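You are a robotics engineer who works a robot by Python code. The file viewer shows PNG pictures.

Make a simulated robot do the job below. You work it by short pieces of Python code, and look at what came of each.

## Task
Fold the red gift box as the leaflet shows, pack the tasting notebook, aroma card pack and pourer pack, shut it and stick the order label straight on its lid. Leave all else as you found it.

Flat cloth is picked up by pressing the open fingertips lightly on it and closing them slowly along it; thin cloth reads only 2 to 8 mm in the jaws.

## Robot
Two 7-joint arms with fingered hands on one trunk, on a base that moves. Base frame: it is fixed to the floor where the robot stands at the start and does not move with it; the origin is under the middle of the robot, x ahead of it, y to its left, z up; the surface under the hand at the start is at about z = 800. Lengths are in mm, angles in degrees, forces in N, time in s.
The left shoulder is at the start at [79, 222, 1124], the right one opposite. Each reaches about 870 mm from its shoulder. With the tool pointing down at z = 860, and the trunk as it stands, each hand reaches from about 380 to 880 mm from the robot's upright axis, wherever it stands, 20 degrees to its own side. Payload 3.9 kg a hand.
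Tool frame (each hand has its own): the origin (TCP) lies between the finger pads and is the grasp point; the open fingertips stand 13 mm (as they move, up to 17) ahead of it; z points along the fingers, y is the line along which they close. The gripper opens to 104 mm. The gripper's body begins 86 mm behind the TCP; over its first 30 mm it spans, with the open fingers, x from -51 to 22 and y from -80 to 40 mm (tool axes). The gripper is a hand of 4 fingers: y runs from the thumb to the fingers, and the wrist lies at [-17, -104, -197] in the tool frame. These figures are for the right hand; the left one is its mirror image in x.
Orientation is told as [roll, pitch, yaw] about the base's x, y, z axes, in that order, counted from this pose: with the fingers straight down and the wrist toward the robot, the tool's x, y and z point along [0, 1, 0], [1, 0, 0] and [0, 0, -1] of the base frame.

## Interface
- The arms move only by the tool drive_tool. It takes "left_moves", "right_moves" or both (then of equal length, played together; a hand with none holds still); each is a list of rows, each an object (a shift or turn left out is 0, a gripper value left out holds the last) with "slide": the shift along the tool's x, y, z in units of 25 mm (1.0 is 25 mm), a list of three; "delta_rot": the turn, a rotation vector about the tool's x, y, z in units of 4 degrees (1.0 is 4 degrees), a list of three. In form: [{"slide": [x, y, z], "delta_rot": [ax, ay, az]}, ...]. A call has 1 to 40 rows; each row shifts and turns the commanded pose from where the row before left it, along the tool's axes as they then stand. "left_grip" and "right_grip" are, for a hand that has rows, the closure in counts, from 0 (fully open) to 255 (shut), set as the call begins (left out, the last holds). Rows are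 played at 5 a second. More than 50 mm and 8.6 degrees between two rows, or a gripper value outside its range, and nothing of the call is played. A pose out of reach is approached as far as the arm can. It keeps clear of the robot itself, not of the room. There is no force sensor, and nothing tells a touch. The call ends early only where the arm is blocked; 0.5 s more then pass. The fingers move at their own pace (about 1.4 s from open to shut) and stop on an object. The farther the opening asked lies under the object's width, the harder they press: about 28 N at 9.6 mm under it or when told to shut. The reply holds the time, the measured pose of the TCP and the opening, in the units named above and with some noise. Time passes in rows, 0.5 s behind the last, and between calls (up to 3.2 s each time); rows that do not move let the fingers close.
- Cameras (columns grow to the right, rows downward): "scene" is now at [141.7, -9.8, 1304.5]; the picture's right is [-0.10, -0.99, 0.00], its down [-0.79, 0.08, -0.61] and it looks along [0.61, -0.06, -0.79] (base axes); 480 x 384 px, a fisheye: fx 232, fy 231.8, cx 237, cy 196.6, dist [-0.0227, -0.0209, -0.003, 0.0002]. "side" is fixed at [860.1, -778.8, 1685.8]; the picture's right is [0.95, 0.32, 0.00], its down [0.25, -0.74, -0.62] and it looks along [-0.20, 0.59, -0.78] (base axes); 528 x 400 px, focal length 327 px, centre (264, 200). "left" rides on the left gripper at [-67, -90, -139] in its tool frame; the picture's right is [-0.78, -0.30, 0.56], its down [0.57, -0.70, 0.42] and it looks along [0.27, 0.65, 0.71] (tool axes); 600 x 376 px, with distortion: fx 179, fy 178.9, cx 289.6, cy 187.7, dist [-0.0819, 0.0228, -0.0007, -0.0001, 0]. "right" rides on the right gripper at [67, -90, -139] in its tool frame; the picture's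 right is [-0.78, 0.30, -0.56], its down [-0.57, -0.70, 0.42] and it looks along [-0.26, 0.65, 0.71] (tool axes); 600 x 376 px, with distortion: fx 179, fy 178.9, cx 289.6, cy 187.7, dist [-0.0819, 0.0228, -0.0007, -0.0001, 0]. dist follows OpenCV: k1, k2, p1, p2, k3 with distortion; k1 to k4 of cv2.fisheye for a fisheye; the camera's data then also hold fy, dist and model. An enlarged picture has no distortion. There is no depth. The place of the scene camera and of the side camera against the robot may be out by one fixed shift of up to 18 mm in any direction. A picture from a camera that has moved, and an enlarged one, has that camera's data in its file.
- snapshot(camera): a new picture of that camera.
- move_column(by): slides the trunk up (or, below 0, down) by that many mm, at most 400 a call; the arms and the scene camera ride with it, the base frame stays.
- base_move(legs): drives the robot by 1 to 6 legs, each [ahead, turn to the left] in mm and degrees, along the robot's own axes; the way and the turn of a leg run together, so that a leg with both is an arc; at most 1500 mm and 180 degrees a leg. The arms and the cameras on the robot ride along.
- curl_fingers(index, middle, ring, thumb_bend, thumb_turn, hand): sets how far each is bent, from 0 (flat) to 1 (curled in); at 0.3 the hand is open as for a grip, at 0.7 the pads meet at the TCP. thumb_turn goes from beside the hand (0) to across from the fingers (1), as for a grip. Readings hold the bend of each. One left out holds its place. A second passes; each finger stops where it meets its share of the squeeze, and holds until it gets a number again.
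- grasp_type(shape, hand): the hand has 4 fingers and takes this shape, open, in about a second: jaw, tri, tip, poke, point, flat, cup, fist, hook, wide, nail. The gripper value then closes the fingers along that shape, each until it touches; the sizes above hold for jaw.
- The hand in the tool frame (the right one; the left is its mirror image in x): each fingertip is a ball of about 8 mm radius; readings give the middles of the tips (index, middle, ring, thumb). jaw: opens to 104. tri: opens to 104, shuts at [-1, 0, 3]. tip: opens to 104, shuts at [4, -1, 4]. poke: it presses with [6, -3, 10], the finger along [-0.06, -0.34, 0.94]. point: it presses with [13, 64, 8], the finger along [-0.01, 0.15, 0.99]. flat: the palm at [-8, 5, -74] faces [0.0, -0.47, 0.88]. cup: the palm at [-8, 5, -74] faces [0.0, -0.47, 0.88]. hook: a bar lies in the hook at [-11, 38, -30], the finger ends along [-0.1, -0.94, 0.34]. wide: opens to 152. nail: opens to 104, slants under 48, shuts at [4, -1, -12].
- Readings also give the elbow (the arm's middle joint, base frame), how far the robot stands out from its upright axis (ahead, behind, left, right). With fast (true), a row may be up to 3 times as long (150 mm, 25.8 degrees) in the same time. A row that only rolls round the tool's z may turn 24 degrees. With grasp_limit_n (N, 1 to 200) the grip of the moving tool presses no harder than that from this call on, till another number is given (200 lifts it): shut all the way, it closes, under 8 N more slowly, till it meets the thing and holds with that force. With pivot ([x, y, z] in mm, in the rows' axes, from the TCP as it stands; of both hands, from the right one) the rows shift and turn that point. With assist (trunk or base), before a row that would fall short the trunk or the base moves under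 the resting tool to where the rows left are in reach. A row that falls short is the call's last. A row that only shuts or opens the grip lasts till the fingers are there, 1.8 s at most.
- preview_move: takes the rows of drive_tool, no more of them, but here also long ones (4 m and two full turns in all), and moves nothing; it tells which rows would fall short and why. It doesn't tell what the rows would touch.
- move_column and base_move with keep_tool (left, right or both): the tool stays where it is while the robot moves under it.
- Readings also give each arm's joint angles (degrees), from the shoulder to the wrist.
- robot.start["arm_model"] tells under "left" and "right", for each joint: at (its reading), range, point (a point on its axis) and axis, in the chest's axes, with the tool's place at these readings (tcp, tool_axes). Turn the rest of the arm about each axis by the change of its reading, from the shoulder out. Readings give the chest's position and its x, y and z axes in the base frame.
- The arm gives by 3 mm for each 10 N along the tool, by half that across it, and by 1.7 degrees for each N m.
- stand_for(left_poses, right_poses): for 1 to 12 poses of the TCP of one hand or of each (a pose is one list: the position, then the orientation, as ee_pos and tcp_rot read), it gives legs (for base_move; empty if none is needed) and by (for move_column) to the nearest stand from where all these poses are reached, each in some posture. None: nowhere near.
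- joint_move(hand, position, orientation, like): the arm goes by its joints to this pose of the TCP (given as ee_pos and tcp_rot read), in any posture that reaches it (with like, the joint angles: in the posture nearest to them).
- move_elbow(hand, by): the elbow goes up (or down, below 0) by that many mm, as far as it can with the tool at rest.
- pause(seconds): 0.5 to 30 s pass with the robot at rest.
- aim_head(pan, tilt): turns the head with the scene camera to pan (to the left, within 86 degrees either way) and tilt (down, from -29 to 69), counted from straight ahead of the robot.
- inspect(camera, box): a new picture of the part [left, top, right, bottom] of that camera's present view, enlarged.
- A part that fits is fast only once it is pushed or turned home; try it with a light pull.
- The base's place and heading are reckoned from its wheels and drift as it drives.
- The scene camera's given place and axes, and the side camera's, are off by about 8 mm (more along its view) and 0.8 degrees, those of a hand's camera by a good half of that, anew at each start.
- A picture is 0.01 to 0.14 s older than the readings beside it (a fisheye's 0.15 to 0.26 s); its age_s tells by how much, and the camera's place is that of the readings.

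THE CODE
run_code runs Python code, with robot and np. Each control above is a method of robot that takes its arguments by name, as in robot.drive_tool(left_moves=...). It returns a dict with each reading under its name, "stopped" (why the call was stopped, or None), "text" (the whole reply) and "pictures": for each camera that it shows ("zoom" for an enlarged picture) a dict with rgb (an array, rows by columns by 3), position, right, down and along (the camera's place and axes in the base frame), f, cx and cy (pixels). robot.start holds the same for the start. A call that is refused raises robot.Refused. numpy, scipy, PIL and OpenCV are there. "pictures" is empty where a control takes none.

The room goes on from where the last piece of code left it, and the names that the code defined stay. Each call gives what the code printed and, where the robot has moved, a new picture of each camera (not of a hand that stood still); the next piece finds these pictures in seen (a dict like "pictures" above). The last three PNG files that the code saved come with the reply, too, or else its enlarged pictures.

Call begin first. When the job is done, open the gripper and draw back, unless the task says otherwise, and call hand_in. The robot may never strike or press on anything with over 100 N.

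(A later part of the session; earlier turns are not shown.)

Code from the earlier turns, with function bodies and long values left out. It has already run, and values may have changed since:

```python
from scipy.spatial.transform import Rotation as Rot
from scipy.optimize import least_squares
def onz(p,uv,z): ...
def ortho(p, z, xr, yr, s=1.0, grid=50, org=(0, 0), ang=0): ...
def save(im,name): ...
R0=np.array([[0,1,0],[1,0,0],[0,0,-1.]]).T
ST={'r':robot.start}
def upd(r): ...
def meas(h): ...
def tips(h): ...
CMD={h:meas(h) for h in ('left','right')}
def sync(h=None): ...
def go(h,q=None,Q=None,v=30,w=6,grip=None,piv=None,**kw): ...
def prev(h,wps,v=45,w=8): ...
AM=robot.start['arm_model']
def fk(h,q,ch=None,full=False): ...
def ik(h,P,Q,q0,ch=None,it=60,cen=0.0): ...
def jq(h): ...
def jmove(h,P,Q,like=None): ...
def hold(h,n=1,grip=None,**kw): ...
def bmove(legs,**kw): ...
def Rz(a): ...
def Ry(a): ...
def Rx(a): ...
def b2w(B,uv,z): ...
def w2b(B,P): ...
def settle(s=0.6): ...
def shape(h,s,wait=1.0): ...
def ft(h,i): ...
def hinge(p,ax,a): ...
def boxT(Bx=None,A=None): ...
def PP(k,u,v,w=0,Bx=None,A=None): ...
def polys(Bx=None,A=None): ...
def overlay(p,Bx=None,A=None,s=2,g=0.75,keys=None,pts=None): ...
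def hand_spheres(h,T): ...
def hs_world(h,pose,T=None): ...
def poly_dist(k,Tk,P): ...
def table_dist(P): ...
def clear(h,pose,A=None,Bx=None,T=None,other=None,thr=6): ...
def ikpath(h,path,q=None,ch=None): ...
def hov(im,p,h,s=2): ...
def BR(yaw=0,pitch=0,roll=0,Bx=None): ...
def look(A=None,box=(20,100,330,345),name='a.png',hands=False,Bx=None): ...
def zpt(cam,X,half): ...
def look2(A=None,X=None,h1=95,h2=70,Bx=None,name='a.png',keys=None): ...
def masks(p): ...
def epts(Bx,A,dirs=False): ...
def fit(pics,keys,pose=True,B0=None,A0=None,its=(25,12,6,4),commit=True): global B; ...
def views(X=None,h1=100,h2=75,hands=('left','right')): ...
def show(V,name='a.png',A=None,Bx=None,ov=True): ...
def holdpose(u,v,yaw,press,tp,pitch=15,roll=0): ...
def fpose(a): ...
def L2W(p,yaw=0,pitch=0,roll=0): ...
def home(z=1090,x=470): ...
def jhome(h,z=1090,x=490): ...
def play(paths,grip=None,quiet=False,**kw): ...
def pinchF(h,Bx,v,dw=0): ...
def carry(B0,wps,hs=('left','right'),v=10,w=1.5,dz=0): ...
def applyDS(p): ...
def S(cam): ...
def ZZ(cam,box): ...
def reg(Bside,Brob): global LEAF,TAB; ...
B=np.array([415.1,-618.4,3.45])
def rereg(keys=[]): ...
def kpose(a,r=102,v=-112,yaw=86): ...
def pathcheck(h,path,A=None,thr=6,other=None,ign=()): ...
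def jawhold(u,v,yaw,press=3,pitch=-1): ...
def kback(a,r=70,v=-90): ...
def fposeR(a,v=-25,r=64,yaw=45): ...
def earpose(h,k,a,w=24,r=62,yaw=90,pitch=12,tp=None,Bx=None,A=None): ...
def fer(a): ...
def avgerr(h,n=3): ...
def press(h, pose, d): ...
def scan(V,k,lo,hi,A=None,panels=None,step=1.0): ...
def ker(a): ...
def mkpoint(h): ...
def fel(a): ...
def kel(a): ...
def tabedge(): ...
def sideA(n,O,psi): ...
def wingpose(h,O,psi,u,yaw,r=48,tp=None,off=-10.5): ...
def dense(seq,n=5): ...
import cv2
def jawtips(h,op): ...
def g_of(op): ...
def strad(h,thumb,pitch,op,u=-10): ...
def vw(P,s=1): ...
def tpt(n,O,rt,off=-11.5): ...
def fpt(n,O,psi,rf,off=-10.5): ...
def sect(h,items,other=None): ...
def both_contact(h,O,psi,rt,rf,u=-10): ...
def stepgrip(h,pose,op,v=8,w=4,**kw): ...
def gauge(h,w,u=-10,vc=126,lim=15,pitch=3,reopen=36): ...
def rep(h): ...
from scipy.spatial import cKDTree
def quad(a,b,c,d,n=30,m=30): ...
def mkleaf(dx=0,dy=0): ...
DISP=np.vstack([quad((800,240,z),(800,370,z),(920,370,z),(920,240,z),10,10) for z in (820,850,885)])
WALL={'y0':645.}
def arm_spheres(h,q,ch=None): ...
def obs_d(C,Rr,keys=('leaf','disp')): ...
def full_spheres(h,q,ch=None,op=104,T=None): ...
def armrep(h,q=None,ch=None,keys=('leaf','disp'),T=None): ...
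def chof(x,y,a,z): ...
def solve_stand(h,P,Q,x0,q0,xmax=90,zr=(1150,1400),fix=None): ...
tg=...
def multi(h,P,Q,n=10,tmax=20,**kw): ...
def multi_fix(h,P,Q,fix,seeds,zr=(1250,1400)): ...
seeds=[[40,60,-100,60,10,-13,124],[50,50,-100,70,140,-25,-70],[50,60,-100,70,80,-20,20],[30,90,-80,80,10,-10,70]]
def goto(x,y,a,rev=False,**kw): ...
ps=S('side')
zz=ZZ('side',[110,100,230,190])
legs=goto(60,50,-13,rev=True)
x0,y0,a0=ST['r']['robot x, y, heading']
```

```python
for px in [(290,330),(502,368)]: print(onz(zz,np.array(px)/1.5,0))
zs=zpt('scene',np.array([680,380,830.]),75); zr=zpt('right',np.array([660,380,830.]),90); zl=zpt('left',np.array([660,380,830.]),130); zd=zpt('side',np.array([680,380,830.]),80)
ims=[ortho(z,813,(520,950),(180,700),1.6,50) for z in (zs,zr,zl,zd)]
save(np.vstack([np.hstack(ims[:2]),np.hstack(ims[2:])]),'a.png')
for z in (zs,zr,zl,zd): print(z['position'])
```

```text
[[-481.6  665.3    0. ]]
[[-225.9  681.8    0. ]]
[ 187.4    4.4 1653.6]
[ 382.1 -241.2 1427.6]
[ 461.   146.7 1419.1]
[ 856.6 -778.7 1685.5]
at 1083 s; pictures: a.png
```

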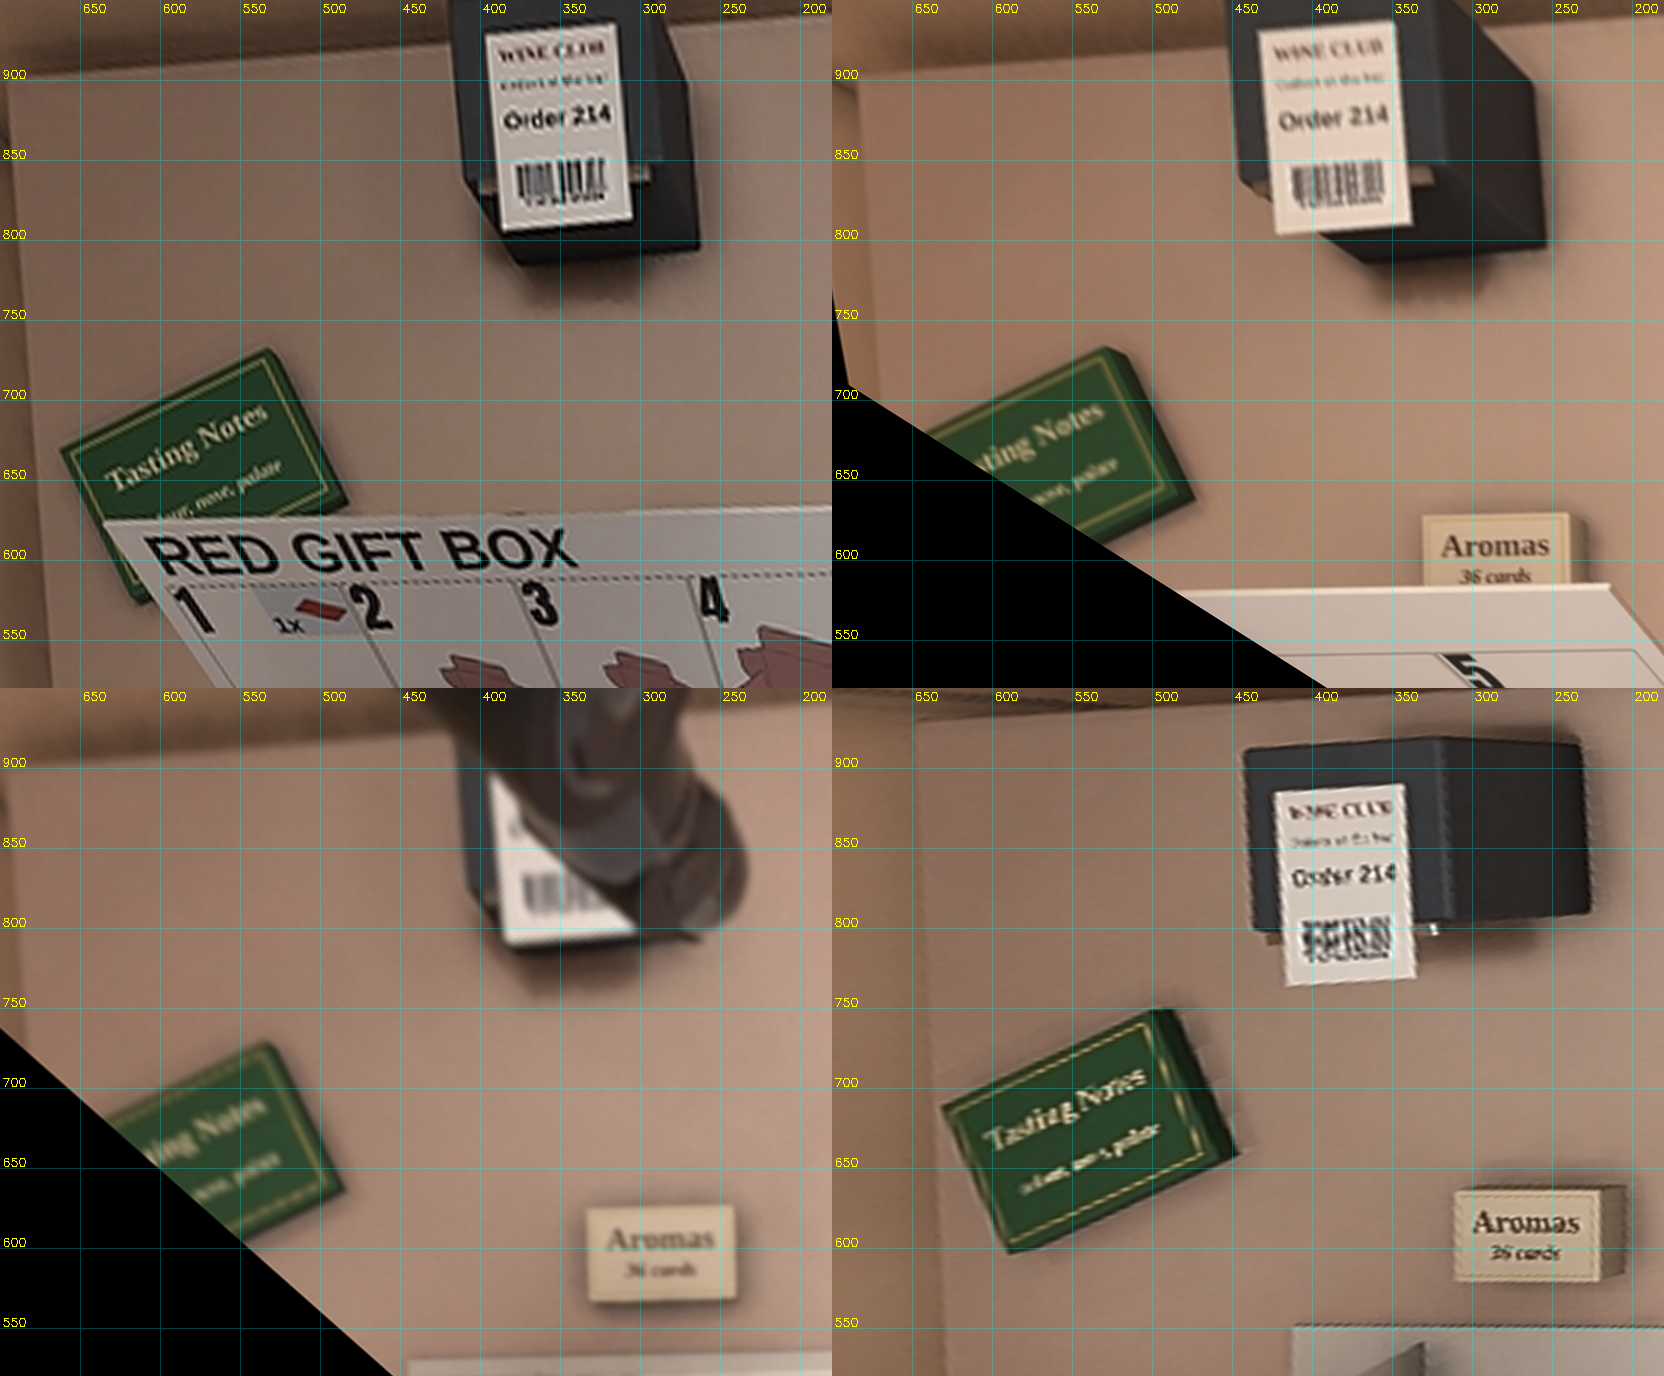

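```python
def xf(P,Bs,Bn):
    P=np.array(P,float); Q=P.copy(); Q[...,:2]=b2w(Bn,w2b(Bs,P),0)[...,:2]; return Q
Bs=np.array([672,546,23.8]); Bn=np.array([653.5,573.5,25.6])
reg(Bs,Bn)
LEAF=xf(mkleaf(0,-3),Bs,Bn); DISP=xf(DISP,Bs,Bn); OB={'leaf':cKDTree(LEAF),'disp':cKDTree(DISP)}; WALL['y0']=700
Bold=B.copy(); B[:2]=xf([B[0],B[1],0],Bs,Bn)[:2]; B[2]+=1.8; print(B)
zs=zpt('scene',np.array([450,230,950.]),95)
save(overlay(zs,keys=[],pts=LEAF[:1800:7],s=1.6),'a.png')
NB=np.array([653.5,573.5,26.0])
fix=ST['r']['robot x, y, heading']
P,Q=np.array([NB[0],NB[1],814.]),Rz(NB[2])@R0
for fx in (fix,(75,90,-10),(75,130,-5)):
  for c,q,s,rp in multi_fix('left',P,Q,fx,seeds+[[33,81,-93,71,4,-13,127]],zr=(1200,1400))[:3]: print(round(c),q.round(0),s.round(0),rp)
```

```text
[ 476.  -468.9    5.2]
313 [  51.   88. -114.   72.   -4.   -6.  142.] [  55.   33.  -11. 1258.] {'leaf': ('fore', 68), 'disp': ('cam', 188), 'lwall': ('wr', 80), 'bwall': ('index2', 209)}
313 [  51.   88. -114.   72.   -4.   -6.  142.] [  55.   33.  -11. 1258.] {'leaf': ('fore', 68), 'disp': ('cam', 188), 'lwall': ('wr', 80), 'bwall': ('index2', 209)}
313 [  51.   88. -114.   72.   -4.   -6.  142.] [  55.   33.  -11. 1258.] {'leaf': ('fore', 68), 'disp': ('cam', 188), 'lwall': ('wr', 80), 'bwall': ('index2', 209)}
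135 [  38.   77. -101.   71.   -2.  -16.  137.] [  75.   90.  -10. 1342.] {'leaf': ('wr', 75), 'disp': ('cam', 185), 'lwall': ('ring2', 82), 'bwall': ('index2', 207)}
136 [ 32.  73. -95.  65.  -4. -15. 136.] [  75.   90.  -10. 1366.] {'leaf': ('fore', 75), 'disp': ('cam', 186), 'lwall': ('ring2', 82), 'bwall': ('index2', 208)}
136 [  39.   78. -102.   71.   -2.  -16.  137.] [  75.   90.  -10. 1339.] {'leaf': ('wr', 76), 'disp': ('cam', 184), 'lwall': ('ring2', 82), 'bwall': ('index2', 207)}
183 [  44.   59. -111.   57.   -1.  -17.  142.] [  75.  130.   -5. 1403.] {'leaf': ('wr', 75), 'disp': ('cam', 183), 'lwall': ('fore', 81), 'bwall': ('index2', 206)}
184 [  44.   59. -112.   58.   -1.  -17.  142.] [  75.  130.   -5. 1402.] {'leaf': ('wr', 75), 'disp': ('cam', 183), 'lwall': ('fore', 81), 'bwall': ('index2', 206)}
185 [  43.   59. -110.   57.   -2.  -17.  142.] [  75.  130.   -5. 1404.] {'leaf': ('wr', 76), 'disp': ('cam', 183), 'lwall': ('fore', 81), 'bwall': ('index2', 206)}
at 1083 s; pictures: a.png
```

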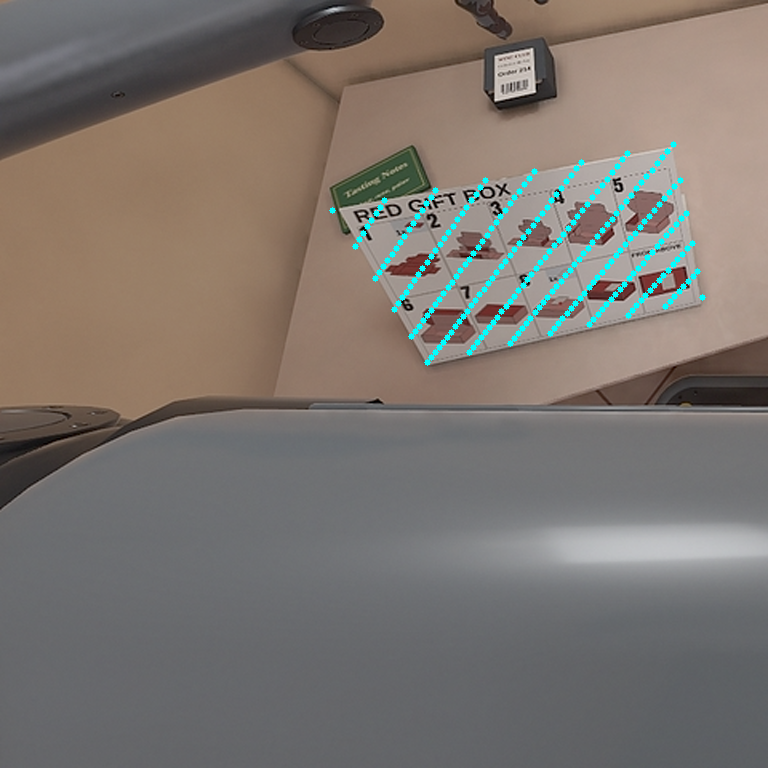

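```python
def ik2(h,P,Q,q0,ch=None,fixj=None,wreg=0.01):
    rg=np.array(AM[h]['range']); q0=np.clip(np.array(q0,float),rg[:,0]+2.1,rg[:,1]-2.1)
    def f(q):
        p,R=fk(h,q,ch); r=[(p-P),np.degrees(Rot.from_matrix(Q@R.T).as_rotvec())*4,(q-q0)*wreg]
        if fixj: r.append([(q[fixj[0]]-fixj[1])*1.0])
        return np.concatenate(r)
    r=least_squares(f,q0,bounds=(rg[:,0]+2,rg[:,1]-2),max_nfev=60); p,R=fk(h,r.x,ch)
    return r.x,np.linalg.norm(p-P)+np.degrees(Rot.from_matrix(Q@R.T).magnitude())
x0,y0,a0=fix
for z in (1220,1260,1300):
    q=np.array([51,88,-114,72,-4,-6,142.])
    for j5 in (-40,-20,0,20,40,60):
        q1,e=ik2('left',P,Q,q,chof(x0,y0,a0,z),fixj=(4,j5)); print(z,q1.round(0),round(e,1),armrep('left',q1,chof(x0,y0,a0,z)))
```

```text
1220 [  65.   92. -127.   72.  -32.    1.  170.] 3.3 {'leaf': ('wr', 72), 'disp': ('cam', 190), 'lwall': ('wr', 50), 'bwall': ('index2', 209)}
1220 [  73.   90. -138.   74.  -20.   -2.  162.] 0.0 {'leaf': ('wr', 70), 'disp': ('cam', 185), 'lwall': ('wr', 62), 'bwall': ('index2', 208)}
1220 [  70.   92. -133.   78.    0.   -6.  140.] 0.0 {'leaf': ('fore', 64), 'disp': ('cam', 185), 'lwall': ('ring2', 83), 'bwall': ('index2', 208)}
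1220 [  58.   94. -116.   83.   20.  -11.  116.] 0.0 {'leaf': ('fore', 50), 'disp': ('cam', 185), 'lwall': ('ring2', 83), 'bwall': ('index2', 208)}
1220 [ 18.  92. -63.  86.  40. -22.  83.] 0.0 {'leaf': ('fore', 27), 'disp': ('cam', 185), 'lwall': ('ring2', 83), 'bwall': ('index2', 208)}
1220 [  5.  87. -42.  84.  50. -28.  65.] 4.9 {'leaf': ('fore', 24), 'disp': ('cam', 186), 'lwall': ('ring2', 81), 'bwall': ('index2', 206)}
1260 [  50.   87. -112.   65.  -33.    1.  170.] 3.0 {'leaf': ('wr', 72), 'disp': ('cam', 190), 'lwall': ('wr', 50), 'bwall': ('index2', 208)}
1260 [  57.   87. -122.   68.  -20.   -3.  161.] 0.0 {'leaf': ('wr', 70), 'disp': ('cam', 185), 'lwall': ('wr', 64), 'bwall': ('index2', 208)}
1260 [  52.   88. -115.   73.   -0.   -7.  138.] 0.0 {'leaf': ('fore', 63), 'disp': ('cam', 185), 'lwall': ('ring2', 83), 'bwall': ('index2', 208)}
1260 [ 39.  89. -97.  77.  20. -12. 112.] 0.0 {'leaf': ('fore', 47), 'disp': ('cam', 185), 'lwall': ('ring2', 83), 'bwall': ('index2', 208)}
1260 [  2.  77. -36.  79.  39. -29.  67.] 0.3 {'leaf': ('fore', 17), 'disp': ('cam', 185), 'lwall': ('ring2', 83), 'bwall': ('index2', 208)}
1260 [  8.  80. -44.  77.  48. -26.  63.] 6.3 {'leaf': ('fore', 24), 'disp': ('cam', 186), 'lwall': ('ring2', 80), 'bwall': ('index2', 205)}
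1300 [  39.   81. -100.   58.  -36.    1.  170.] 2.4 {'leaf': ('wr', 71), 'disp': ('cam', 188), 'lwall': ('wr', 52), 'bwall': ('index2', 208)}
1300 [  43.   81. -108.   61.  -20.   -3.  158.] 0.0 {'leaf': ('wr', 71), 'disp': ('cam', 185), 'lwall': ('wr', 66), 'bwall': ('index2', 208)}
1300 [  39.   82. -102.   65.   -0.   -7.  135.] 0.0 {'leaf': ('fore', 61), 'disp': ('cam', 185), 'lwall': ('ring2', 83), 'bwall': ('index2', 208)}
1300 [ 28.  81. -84.  69.  20. -12. 107.] 0.0 {'leaf': ('fore', 43), 'disp': ('cam', 185), 'lwall': ('ring2', 83), 'bwall': ('index2', 208)}
1300 [  4.  70. -37.  71.  38. -27.  63.] 1.2 {'leaf': ('fore', 15), 'disp': ('cam', 185), 'lwall': ('ring2', 82), 'bwall': ('index2', 208)}
1300 [ 11.  74. -47.  69.  47. -24.  61.] 7.6 {'leaf': ('fore', 20), 'disp': ('cam', 186), 'lwall': ('ring2', 79), 'bwall': ('index2', 204)}
at 1083 s; pictures: none, as the robot has not moved
```

```python
def jcheck(h,q1,q0=None,ch=None,n=15,T=None):
    q0=jq(h) if q0 is None else q0; res={}; tc=[]
    for t in np.linspace(0,1,n):
        q=q0+(q1-q0)*t; tc.append(fk(h,q,ch)[0])
        for k,(nm,d) in armrep(h,q,ch,T=T).items():
            if k not in res or d<res[k][1]: res[k]=(nm,d,round(t,2))
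    tc=np.array(tc); print(res,'tcp box',tc.min(0).round(0),tc.max(0).round(0))
P_,Q_=L2W([500,-200,1420],20); go('right',P_,Q_,v=35)
cz=ST['r']['chest position'][2]; print(cz)
qg=np.array([52,88,-115,73,0,-7,138.])
H2=np.array([NB[0],NB[1],816+cz-1260]); q2,e2=ik2('left',H2,Q,qg)
H1=np.array([620,470,1220.]); q1,e1=ik2('left',H1,Q,qg,fixj=(4,10))
print(q1.round(0),e1,q2.round(0),e2,jq('left'))
jcheck('left',q1); jcheck('left',q2,q1)
```

```text
right pos [ 505.5 -257.2 1419.5] rpy [0.2 0.3 8.9] err [-2.4  0.5 -0.5] rot err [ 0.2  0.3 -0.2]
1476.9
[ 111.  122. -145.  122.   34.  -43.   86.] 9.42144405264201 [  51.   88. -115.   73.   -0.   -7.  138.] 9.316410099264105e-05 [ 11.3  89.2 -14.7 141.8  62.6 -58.8  42.4]
{'leaf': ('thumb2', 151, np.float64(1.0)), 'disp': ('middle3', 357, np.float64(1.0)), 'lwall': ('fore', 104, np.float64(1.0)), 'bwall': ('middle3', 223, np.float64(0.64))} tcp box [ 569.  162. 1215.] [ 647.  468. 1287.]
{'leaf': ('cam', 130, np.float64(1.0)), 'disp': ('index3', 245, np.float64(1.0)), 'lwall': ('ring2', 83, np.float64(1.0)), 'bwall': ('index3', 184, np.float64(0.64))} tcp box [ 618.  468. 1033.] [ 680.  573. 1215.]
at 1085 s; pictures: scene, right, side
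```

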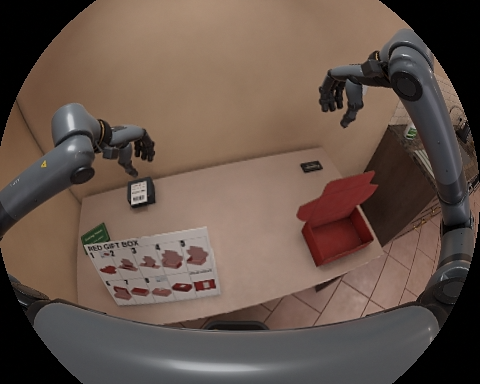

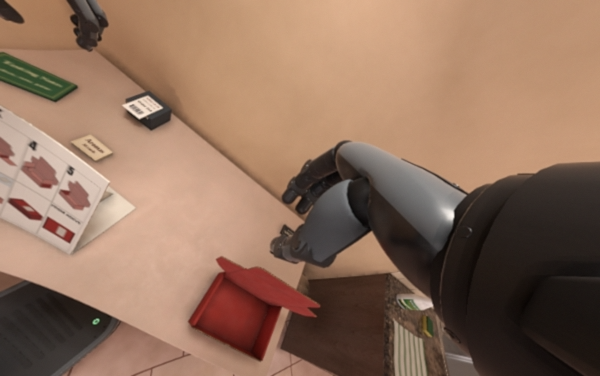

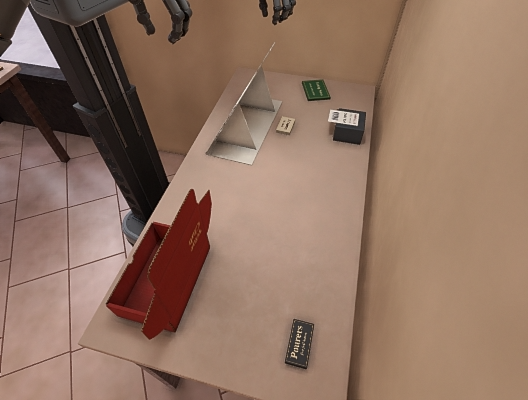

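```python
jcheck('left',q2)
H1=np.array([640,520,1180.]); q1,e1=ik2('left',H1,Q,[40,95,-80,110,25,-30,100.])
print(q1.round(0),e1); jcheck('left',q1); jcheck('left',q2,q1)
```

```text
{'leaf': ('wr', 84, np.float64(0.79)), 'disp': ('middle3', 183, np.float64(0.71)), 'lwall': ('ring2', 83, np.float64(1.0)), 'bwall': ('index3', 169, np.float64(0.64))} tcp box [ 569.  162. 1033.] [ 704.  573. 1287.]
[ 41. 112. -81. 109.  46. -30.  86.] 0.0018063757628825456
{'leaf': ('thumb2', 141, np.float64(0.93)), 'disp': ('middle3', 295, np.float64(0.71)), 'lwall': ('fore', 115, np.float64(1.0)), 'bwall': ('middle3', 216, np.float64(0.79))} tcp box [ 569.  162. 1179.] [ 652.  520. 1287.]
{'leaf': ('cam', 130, np.float64(1.0)), 'disp': ('index3', 245, np.float64(1.0)), 'lwall': ('ring2', 83, np.float64(1.0)), 'bwall': ('index3', 201, np.float64(0.64))} tcp box [ 640.  520. 1033.] [ 662.  573. 1180.]
at 1085 s; pictures: none, as the robot has not moved
```

```python
jmove('left',H1,Q,q1); print(armrep('left'))
shape('left','wide')
jmove('left',H2,Q,q2); print(armrep('left'),ST['r']['chest position'])
settle(.5)
zl=zpt('left',np.array([NB[0],NB[1],813.]),90); zr=zpt('right',np.array([NB[0],NB[1],813.]),30); zs=zpt('scene',np.array([NB[0],NB[1],813.]),30); zd=zpt('side',np.array([NB[0],NB[1],813.]),30)
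ims=[ortho(z,813,(-80,80),(-100,100),4,10,NB[:2],NB[2]) for z in (zl,zr,zs,zd)]
save(np.vstack([np.hstack(ims[:2]),np.hstack(ims[2:])]),'a.png')
```

```text
left pos [ 640.   521.5 1179.6] rpy [ 0.   0.  25.7] err [ 0.   1.5 -0.4] rot err [ 0.   0.  -0.3]
[ 26.2 111.6 -66.2 108.5  47.7 -28.9  85.4]
{'leaf': ('thumb2', 167), 'disp': ('index3', 329), 'lwall': ('fore', 115), 'bwall': ('index1', 238)}
left wide [0.14, 0.16, 0.13, 0.0, 0.96] [[-14.9, 82.6, -13.8], [10.9, 83.9, -11.9], [37.0, 83.0, -17.6], [-0.2, -84.2, -14.5]]
left pos [ 653.3  573.8 1033.1] rpy [-0.2  0.  25.9] err [-0.2  0.3  0.2] rot err [-0.2 -0.1 -0.1]
[  46.8   88.7 -108.3   74.3    7.6   -8.1  128. ]
{'leaf': ('thumb2', 115), 'disp': ('index3', 251), 'lwall': ('ring3', 73), 'bwall': ('index3', 186)} [55.8, 31.6, 1478.7]
at 1091 s; pictures: scene, left, side, a.png
```

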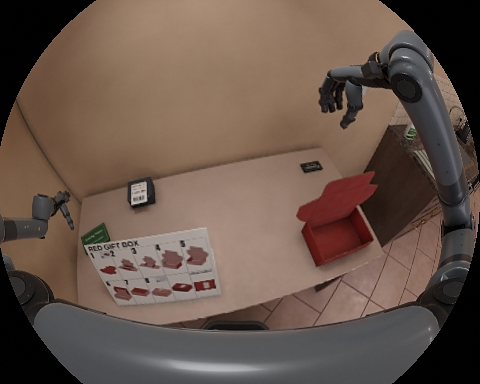

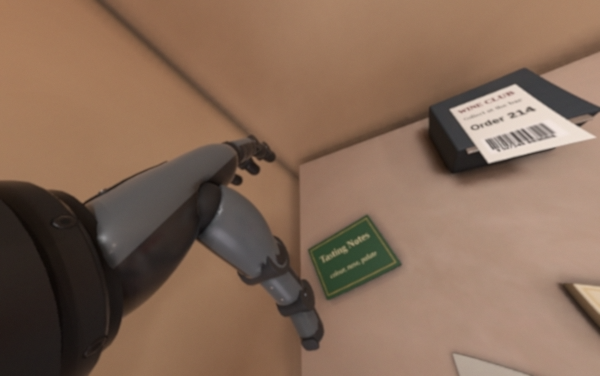

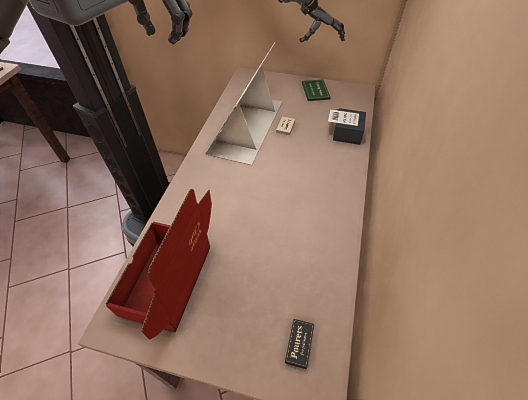

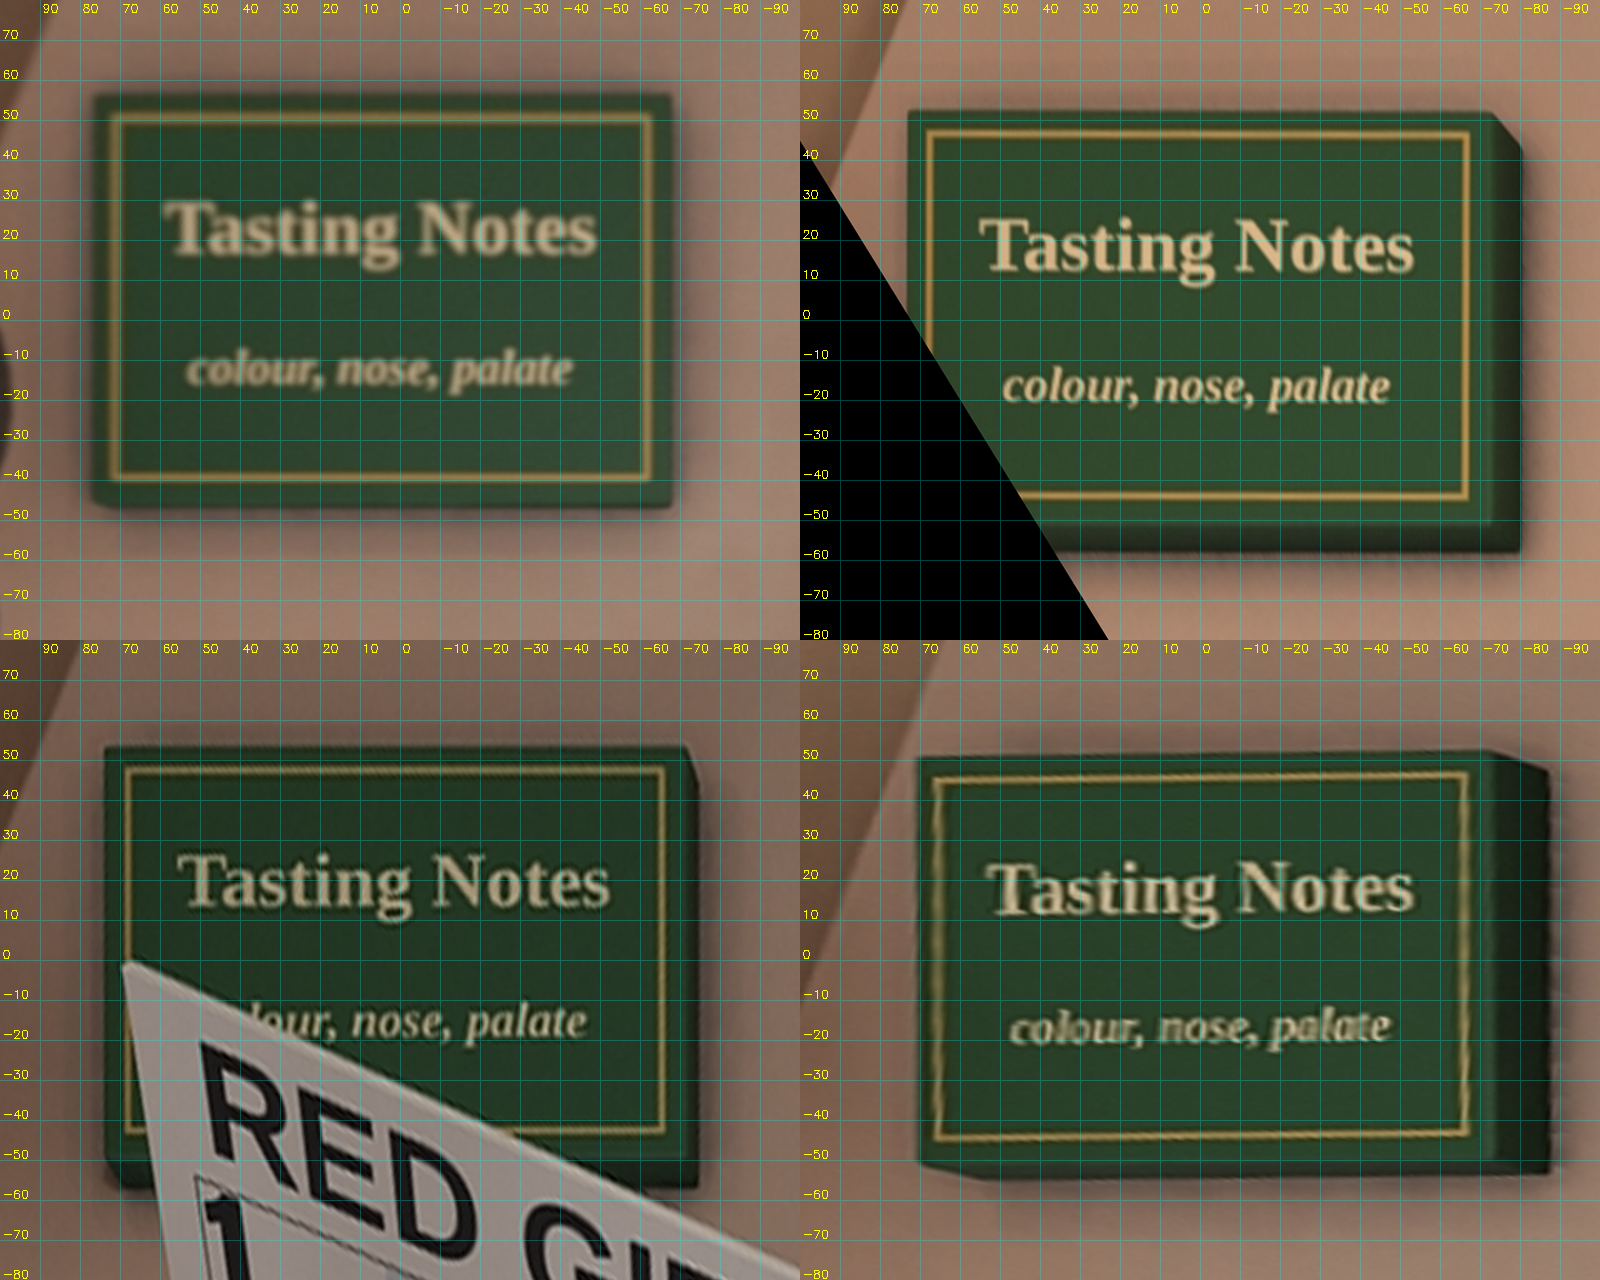

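```python
h='left'
zlab1=zpt('left',np.array([820,320,880.]),90)
NB[:2]=b2w(NB,np.array([3.5,3.0]),0)[:2]
tgt=b2w(NB,np.array([0,-3.0]),CMD[h][0][2]); go(h,tgt,Q,v=3,grip=45,grasp_limit_n=15); settle(.6)
print(jq(h),armrep(h),ST['r']['left_fingertips'])
def col(d):
    z0=ST['r']['chest position'][2]; upd(robot.move_column(by=float(d))); settle(.5); sync()
    print('col',ST['r']['chest position'],'L',meas('left')[0],'R',meas('right')[0])
col(-120); print(jq(h),armrep(h))
col(-60); print(jq(h),armrep(h))
zl=zpt('left',np.array([NB[0],NB[1],813.]),130); zd=zpt('side',np.array([600,520,950.]),70)
zlab2=zpt('left',np.array([820,320,880.]),70)
save(np.hstack([ortho(zl,812,(-80,80),(-100,100),4,10,NB[:2],NB[2]),cv2.resize(zd['rgb'],(845,640))]),'a.png')
save(np.hstack([zlab1['rgb'][:370],zlab2['rgb'][:370]]),'b.png')
print(w2b(NB,tips(h)),tips(h)[:,2])
```

```text
left pos [ 655.8  574.8 1031.6] rpy [-0.2  0.  25.9] err [-0.8 -0.2 -1.3] rot err [-0.2 -0.1 -0.1]
[  47.1   88.2 -108.6   73.4    8.3   -7.6  127.7] {'leaf': ('wr', 123), 'disp': ('index3', 244), 'lwall': ('ring2', 78), 'bwall': ('index3', 195)} [[-14.0, 69.7, -4.3], [10.1, 70.0, -2.5], [34.9, 70.0, -6.4], [-0.2, -70.2, -4.4]]
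col [55.8, 31.1, 1357.3] L [657.5 575.  912.4] R [ 504.9 -256.7 1301.1]
[  49.6   88.  -112.1   72.5    3.6   -6.5  133.5] {'leaf': ('wr', 67), 'disp': ('index3', 194), 'lwall': ('ring2', 79), 'bwall': ('index3', 195)}
col [56.2, 31.6, 1296.9] L [657.8 575.  851.4] R [ 504.7 -256.8 1241. ]
[  49.8   87.9 -112.4   72.2    3.4   -6.4  133.9] {'leaf': ('fore', 67), 'disp': ('index1', 192), 'lwall': ('ring2', 77), 'bwall': ('index3', 194)}
[[ 70.7 -17.6]
 [ 71.    6.4]
 [ 71.1  31.3]
 [-69.2  -3.6]] [855.7 853.9 857.7 855.8]
at 1098 s; pictures: scene, right, left, side, a.png, b.png
```

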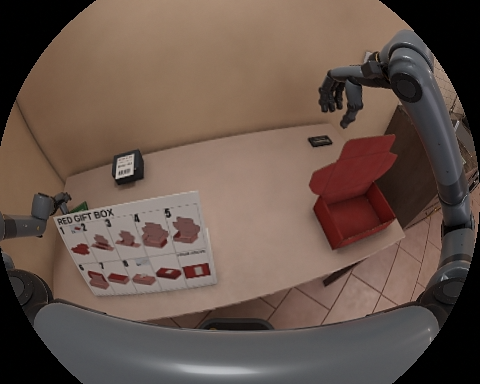

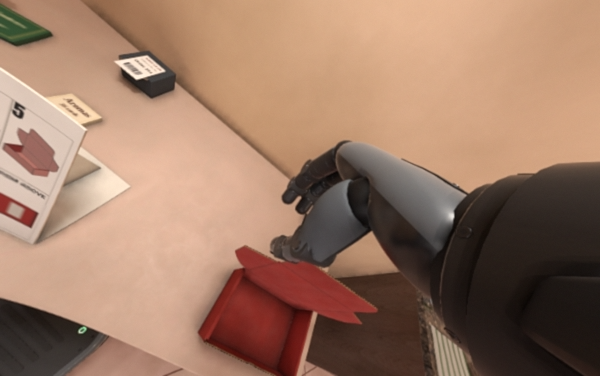

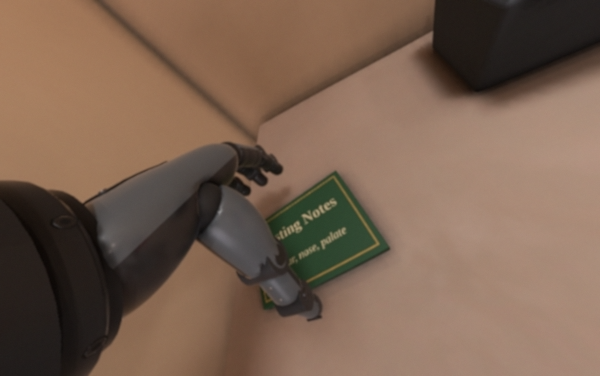

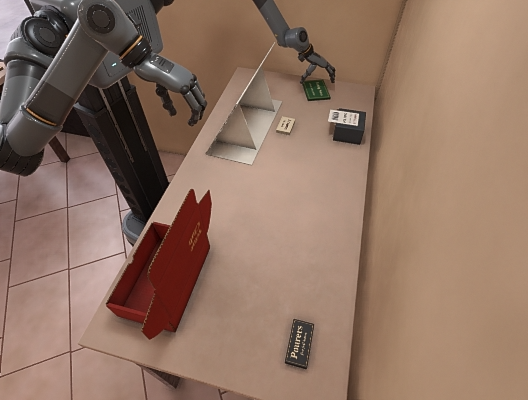

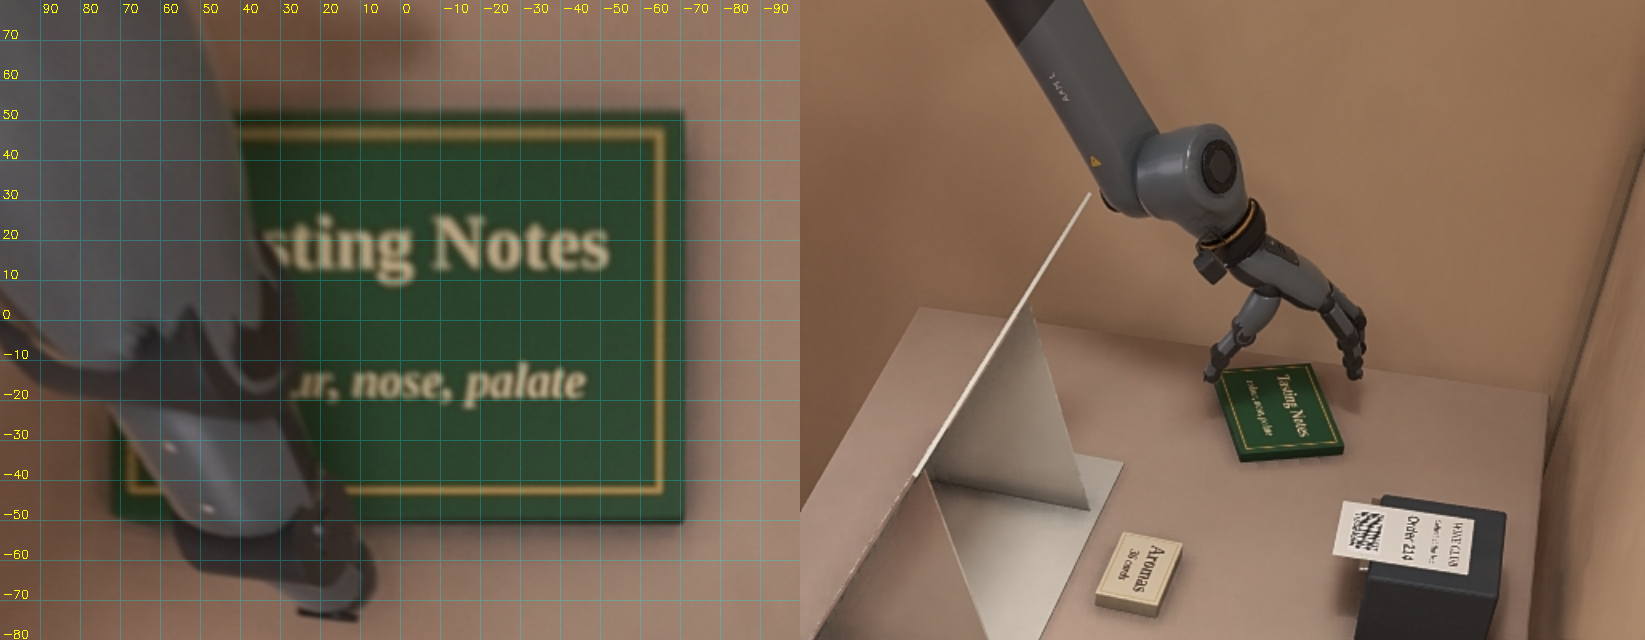

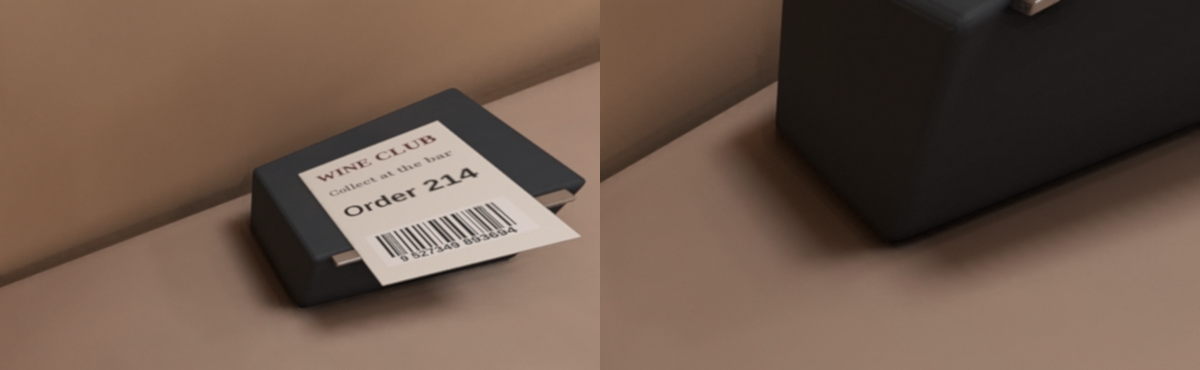

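```python
col(-32)
go(h,b2w(NB,np.array([1,-3.0]),812.5),Q,v=3); print(jq(h),armrep(h),tips(h)[:,2])
hold(h,4,grip=255,grasp_limit_n=15); settle(1.0)
print(ST['r']['left_gripper_width'],ST['r']['left_fingertips'],tips(h)[:,2],meas(h)[0]-CMD[h][0])
col(25)
print(ST['r']['left_gripper_width'],ST['r']['left_fingertips'])
zl=zpt('left',np.array([NB[0],NB[1],838.]),130); zd=zpt('side',np.array([650,570,850.]),33)
save(np.hstack([cv2.resize(zl['rgb'],(900,564)),cv2.resize(zd['rgb'],(745,564))]),'a.png')
```

```text
col [55.3, 31.5, 1266.4] L [656.5 575.9 821.4] R [ 504.1 -257.9 1209.3]
left pos [658.7 576.3 813. ] rpy [ 0.2 -0.2 25.9] err [1.2 0.8 0.5] rot err [ 0.3 -0.1 -0.1]
[  47.3   86.3 -110.    70.6    3.2   -6.9  133.6] {'leaf': ('fore', 60), 'disp': ('cam', 181), 'lwall': ('ring2', 78), 'bwall': ('index3', 192)} [817.5 815.8 819.8 817.2]
100.7 [[-12.0, 55.8, 3.7], [11.2, 53.8, 4.5], [33.8, 56.0, -0.5], [0.1, -62.2, 0.4]] [810.4 809.6 814.7 813.7] [1.2 0.6 1.6]
col [56.3, 30.3, 1288.7] L [658.9 574.7 837.9] R [ 504.7 -258.  1233.9]
100.7 [[-12.1, 56.8, 3.9], [11.2, 55.4, 4.3], [33.3, 56.3, 0.7], [-0.2, -61.0, 0.3]]
at 1105 s; pictures: scene, right, left, side, a.png
```

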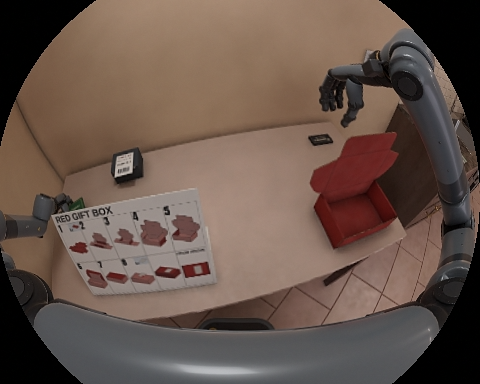

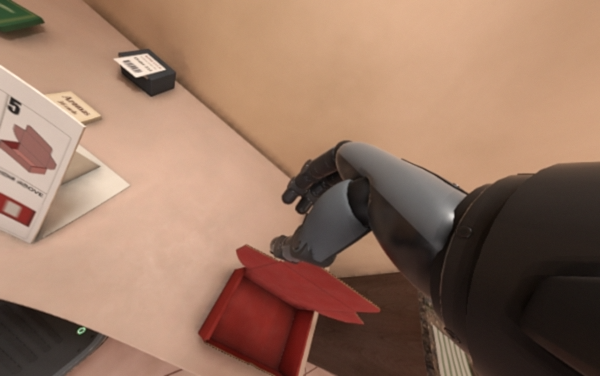

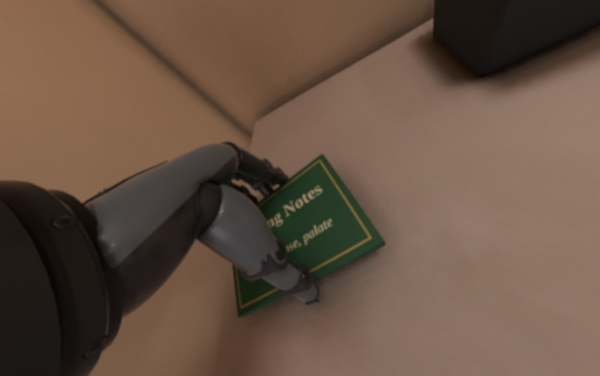

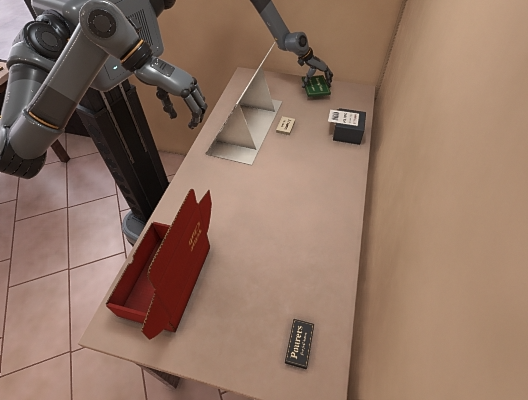

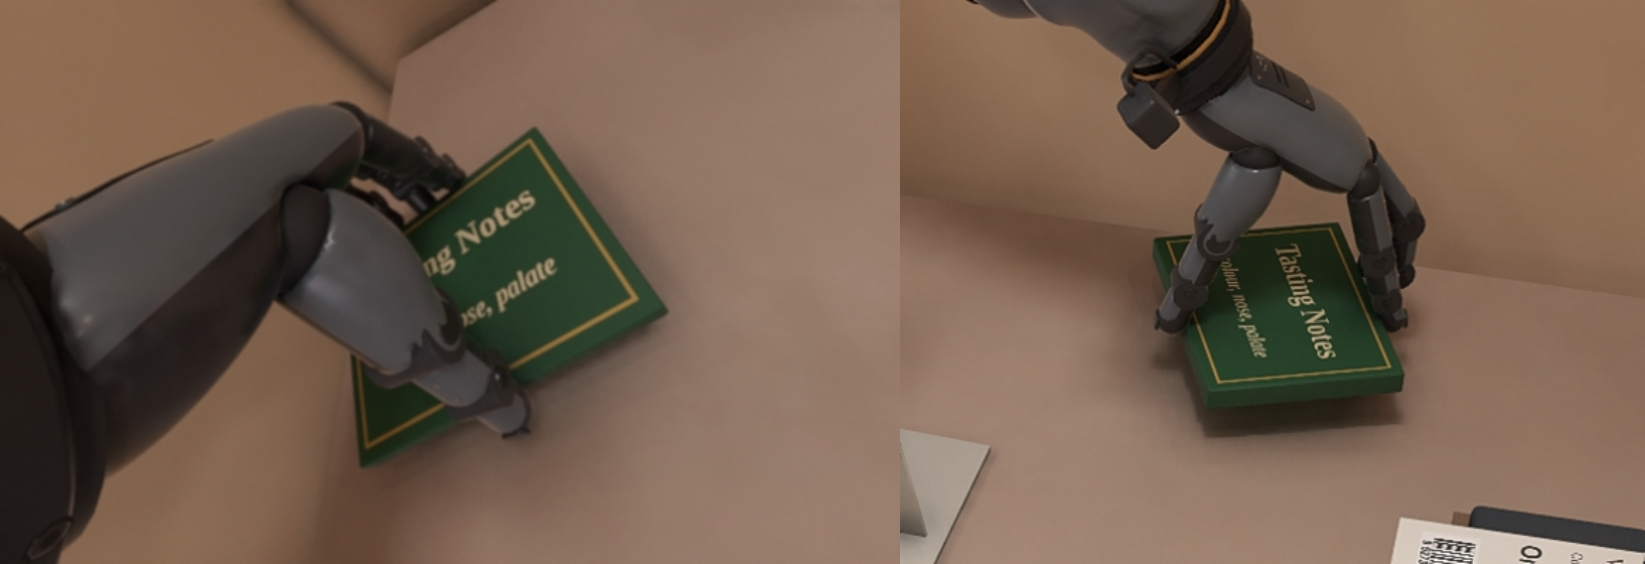

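```python
col(-18)
go(h,b2w(NB,np.array([1,-3.0]),813.5),Q,v=2,quiet=True)
hold(h,3,grip=55); settle(.4)
Q2=Rz(NB[2])@Ry(-2)@Rx(-1.5)@R0
print((np.array([[-12.1,56.8,3.9],[11.2,55.4,4.3],[33.3,56.3,0.2],[-0.2,-61.0,0.3]])@Q2.T)[:,2])
go(h,b2w(NB,np.array([2,-4.0]),810.0),Q2,v=2,w=1); settle(.4); print(jq(h),armrep(h),tips(h)[:,2])
hold(h,4,grip=255,grasp_limit_n=16); settle(1.0)
print(ST['r']['left_gripper_width'],ST['r']['left_fingertips'],tips(h)[:,2],meas(h)[0]-CMD[h][0])
col(30)
print(ST['r']['left_gripper_width'],ST['r']['left_fingertips'])
zl=zpt('left',np.array([NB[0],NB[1],838.]),130); zd=zpt('side',np.array([650,570,850.]),33)
save(np.hstack([cv2.resize(zl['rgb'],(900,564)),cv2.resize(zd['rgb'],(745,564))]),'a.png')
```

```text
col [55.4, 29.8, 1273.5] L [659.4 576.5 823.9] R [ 503.7 -259.5 1216.3]
Traceback (most recent call last):
  File "code136", line 3, in <module>
    hold(h,3,grip=55); settle(.4)
                       ~~~~~~^^^^
  File "code16", line 3, in settle
    def settle(s=0.6): return upd(robot.pause(seconds=s))
                                  ~~~~~~~~~~~^^^^^^^^^^^
Refused: 0.4 is not a number from 0.5 to 30
at 1109 s; pictures: scene, right, left, side
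```

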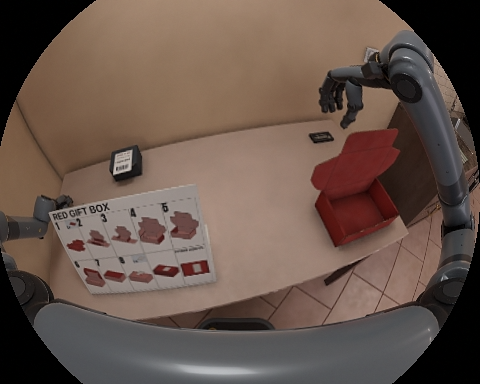

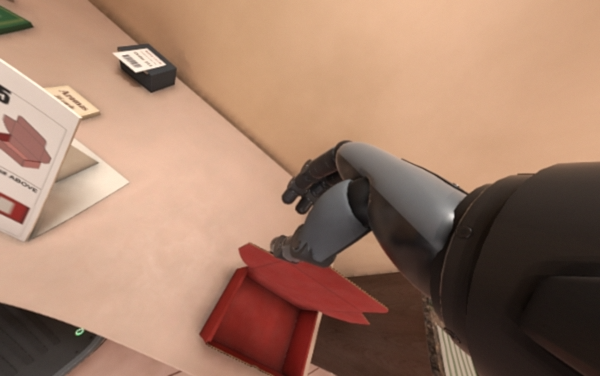

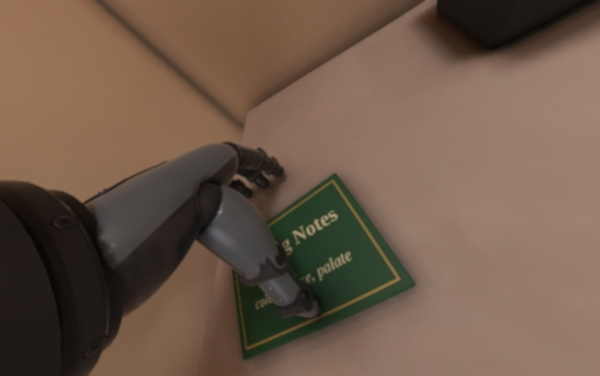

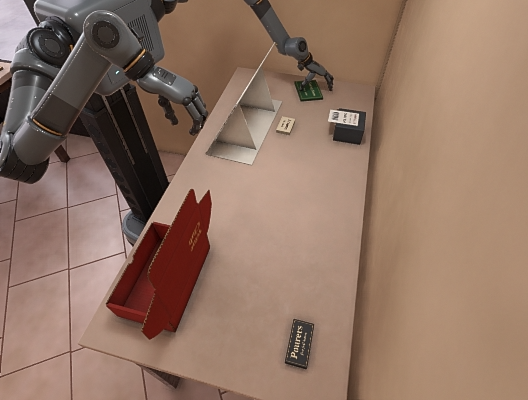

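```python
print(meas(h)[0],tips(h)[:,2],ST['r']['left_gripper_width'])
col(70)
zl=zpt('left',np.array([NB[0]-30,NB[1],813.]),140); zd=zpt('side',np.array([630,570,830.]),33); zr=zpt('right',np.array([630,570,813.]),30)
ims=[ortho(z,812,(-120,80),(-100,100),3.2,10,NB[:2],NB[2]) for z in (zl,zd,zr)]
save(np.hstack(ims),'a.png')
```

```text
[657.  578.3 812.9] [813.8 814.1 816.3 817.1] 121.6
col [56.1, 31.8, 1339.2] L [656.3 575.8 877.5] R [ 504.6 -257.8 1285.8]
at 1111 s; pictures: scene, right, left, side, a.png
```

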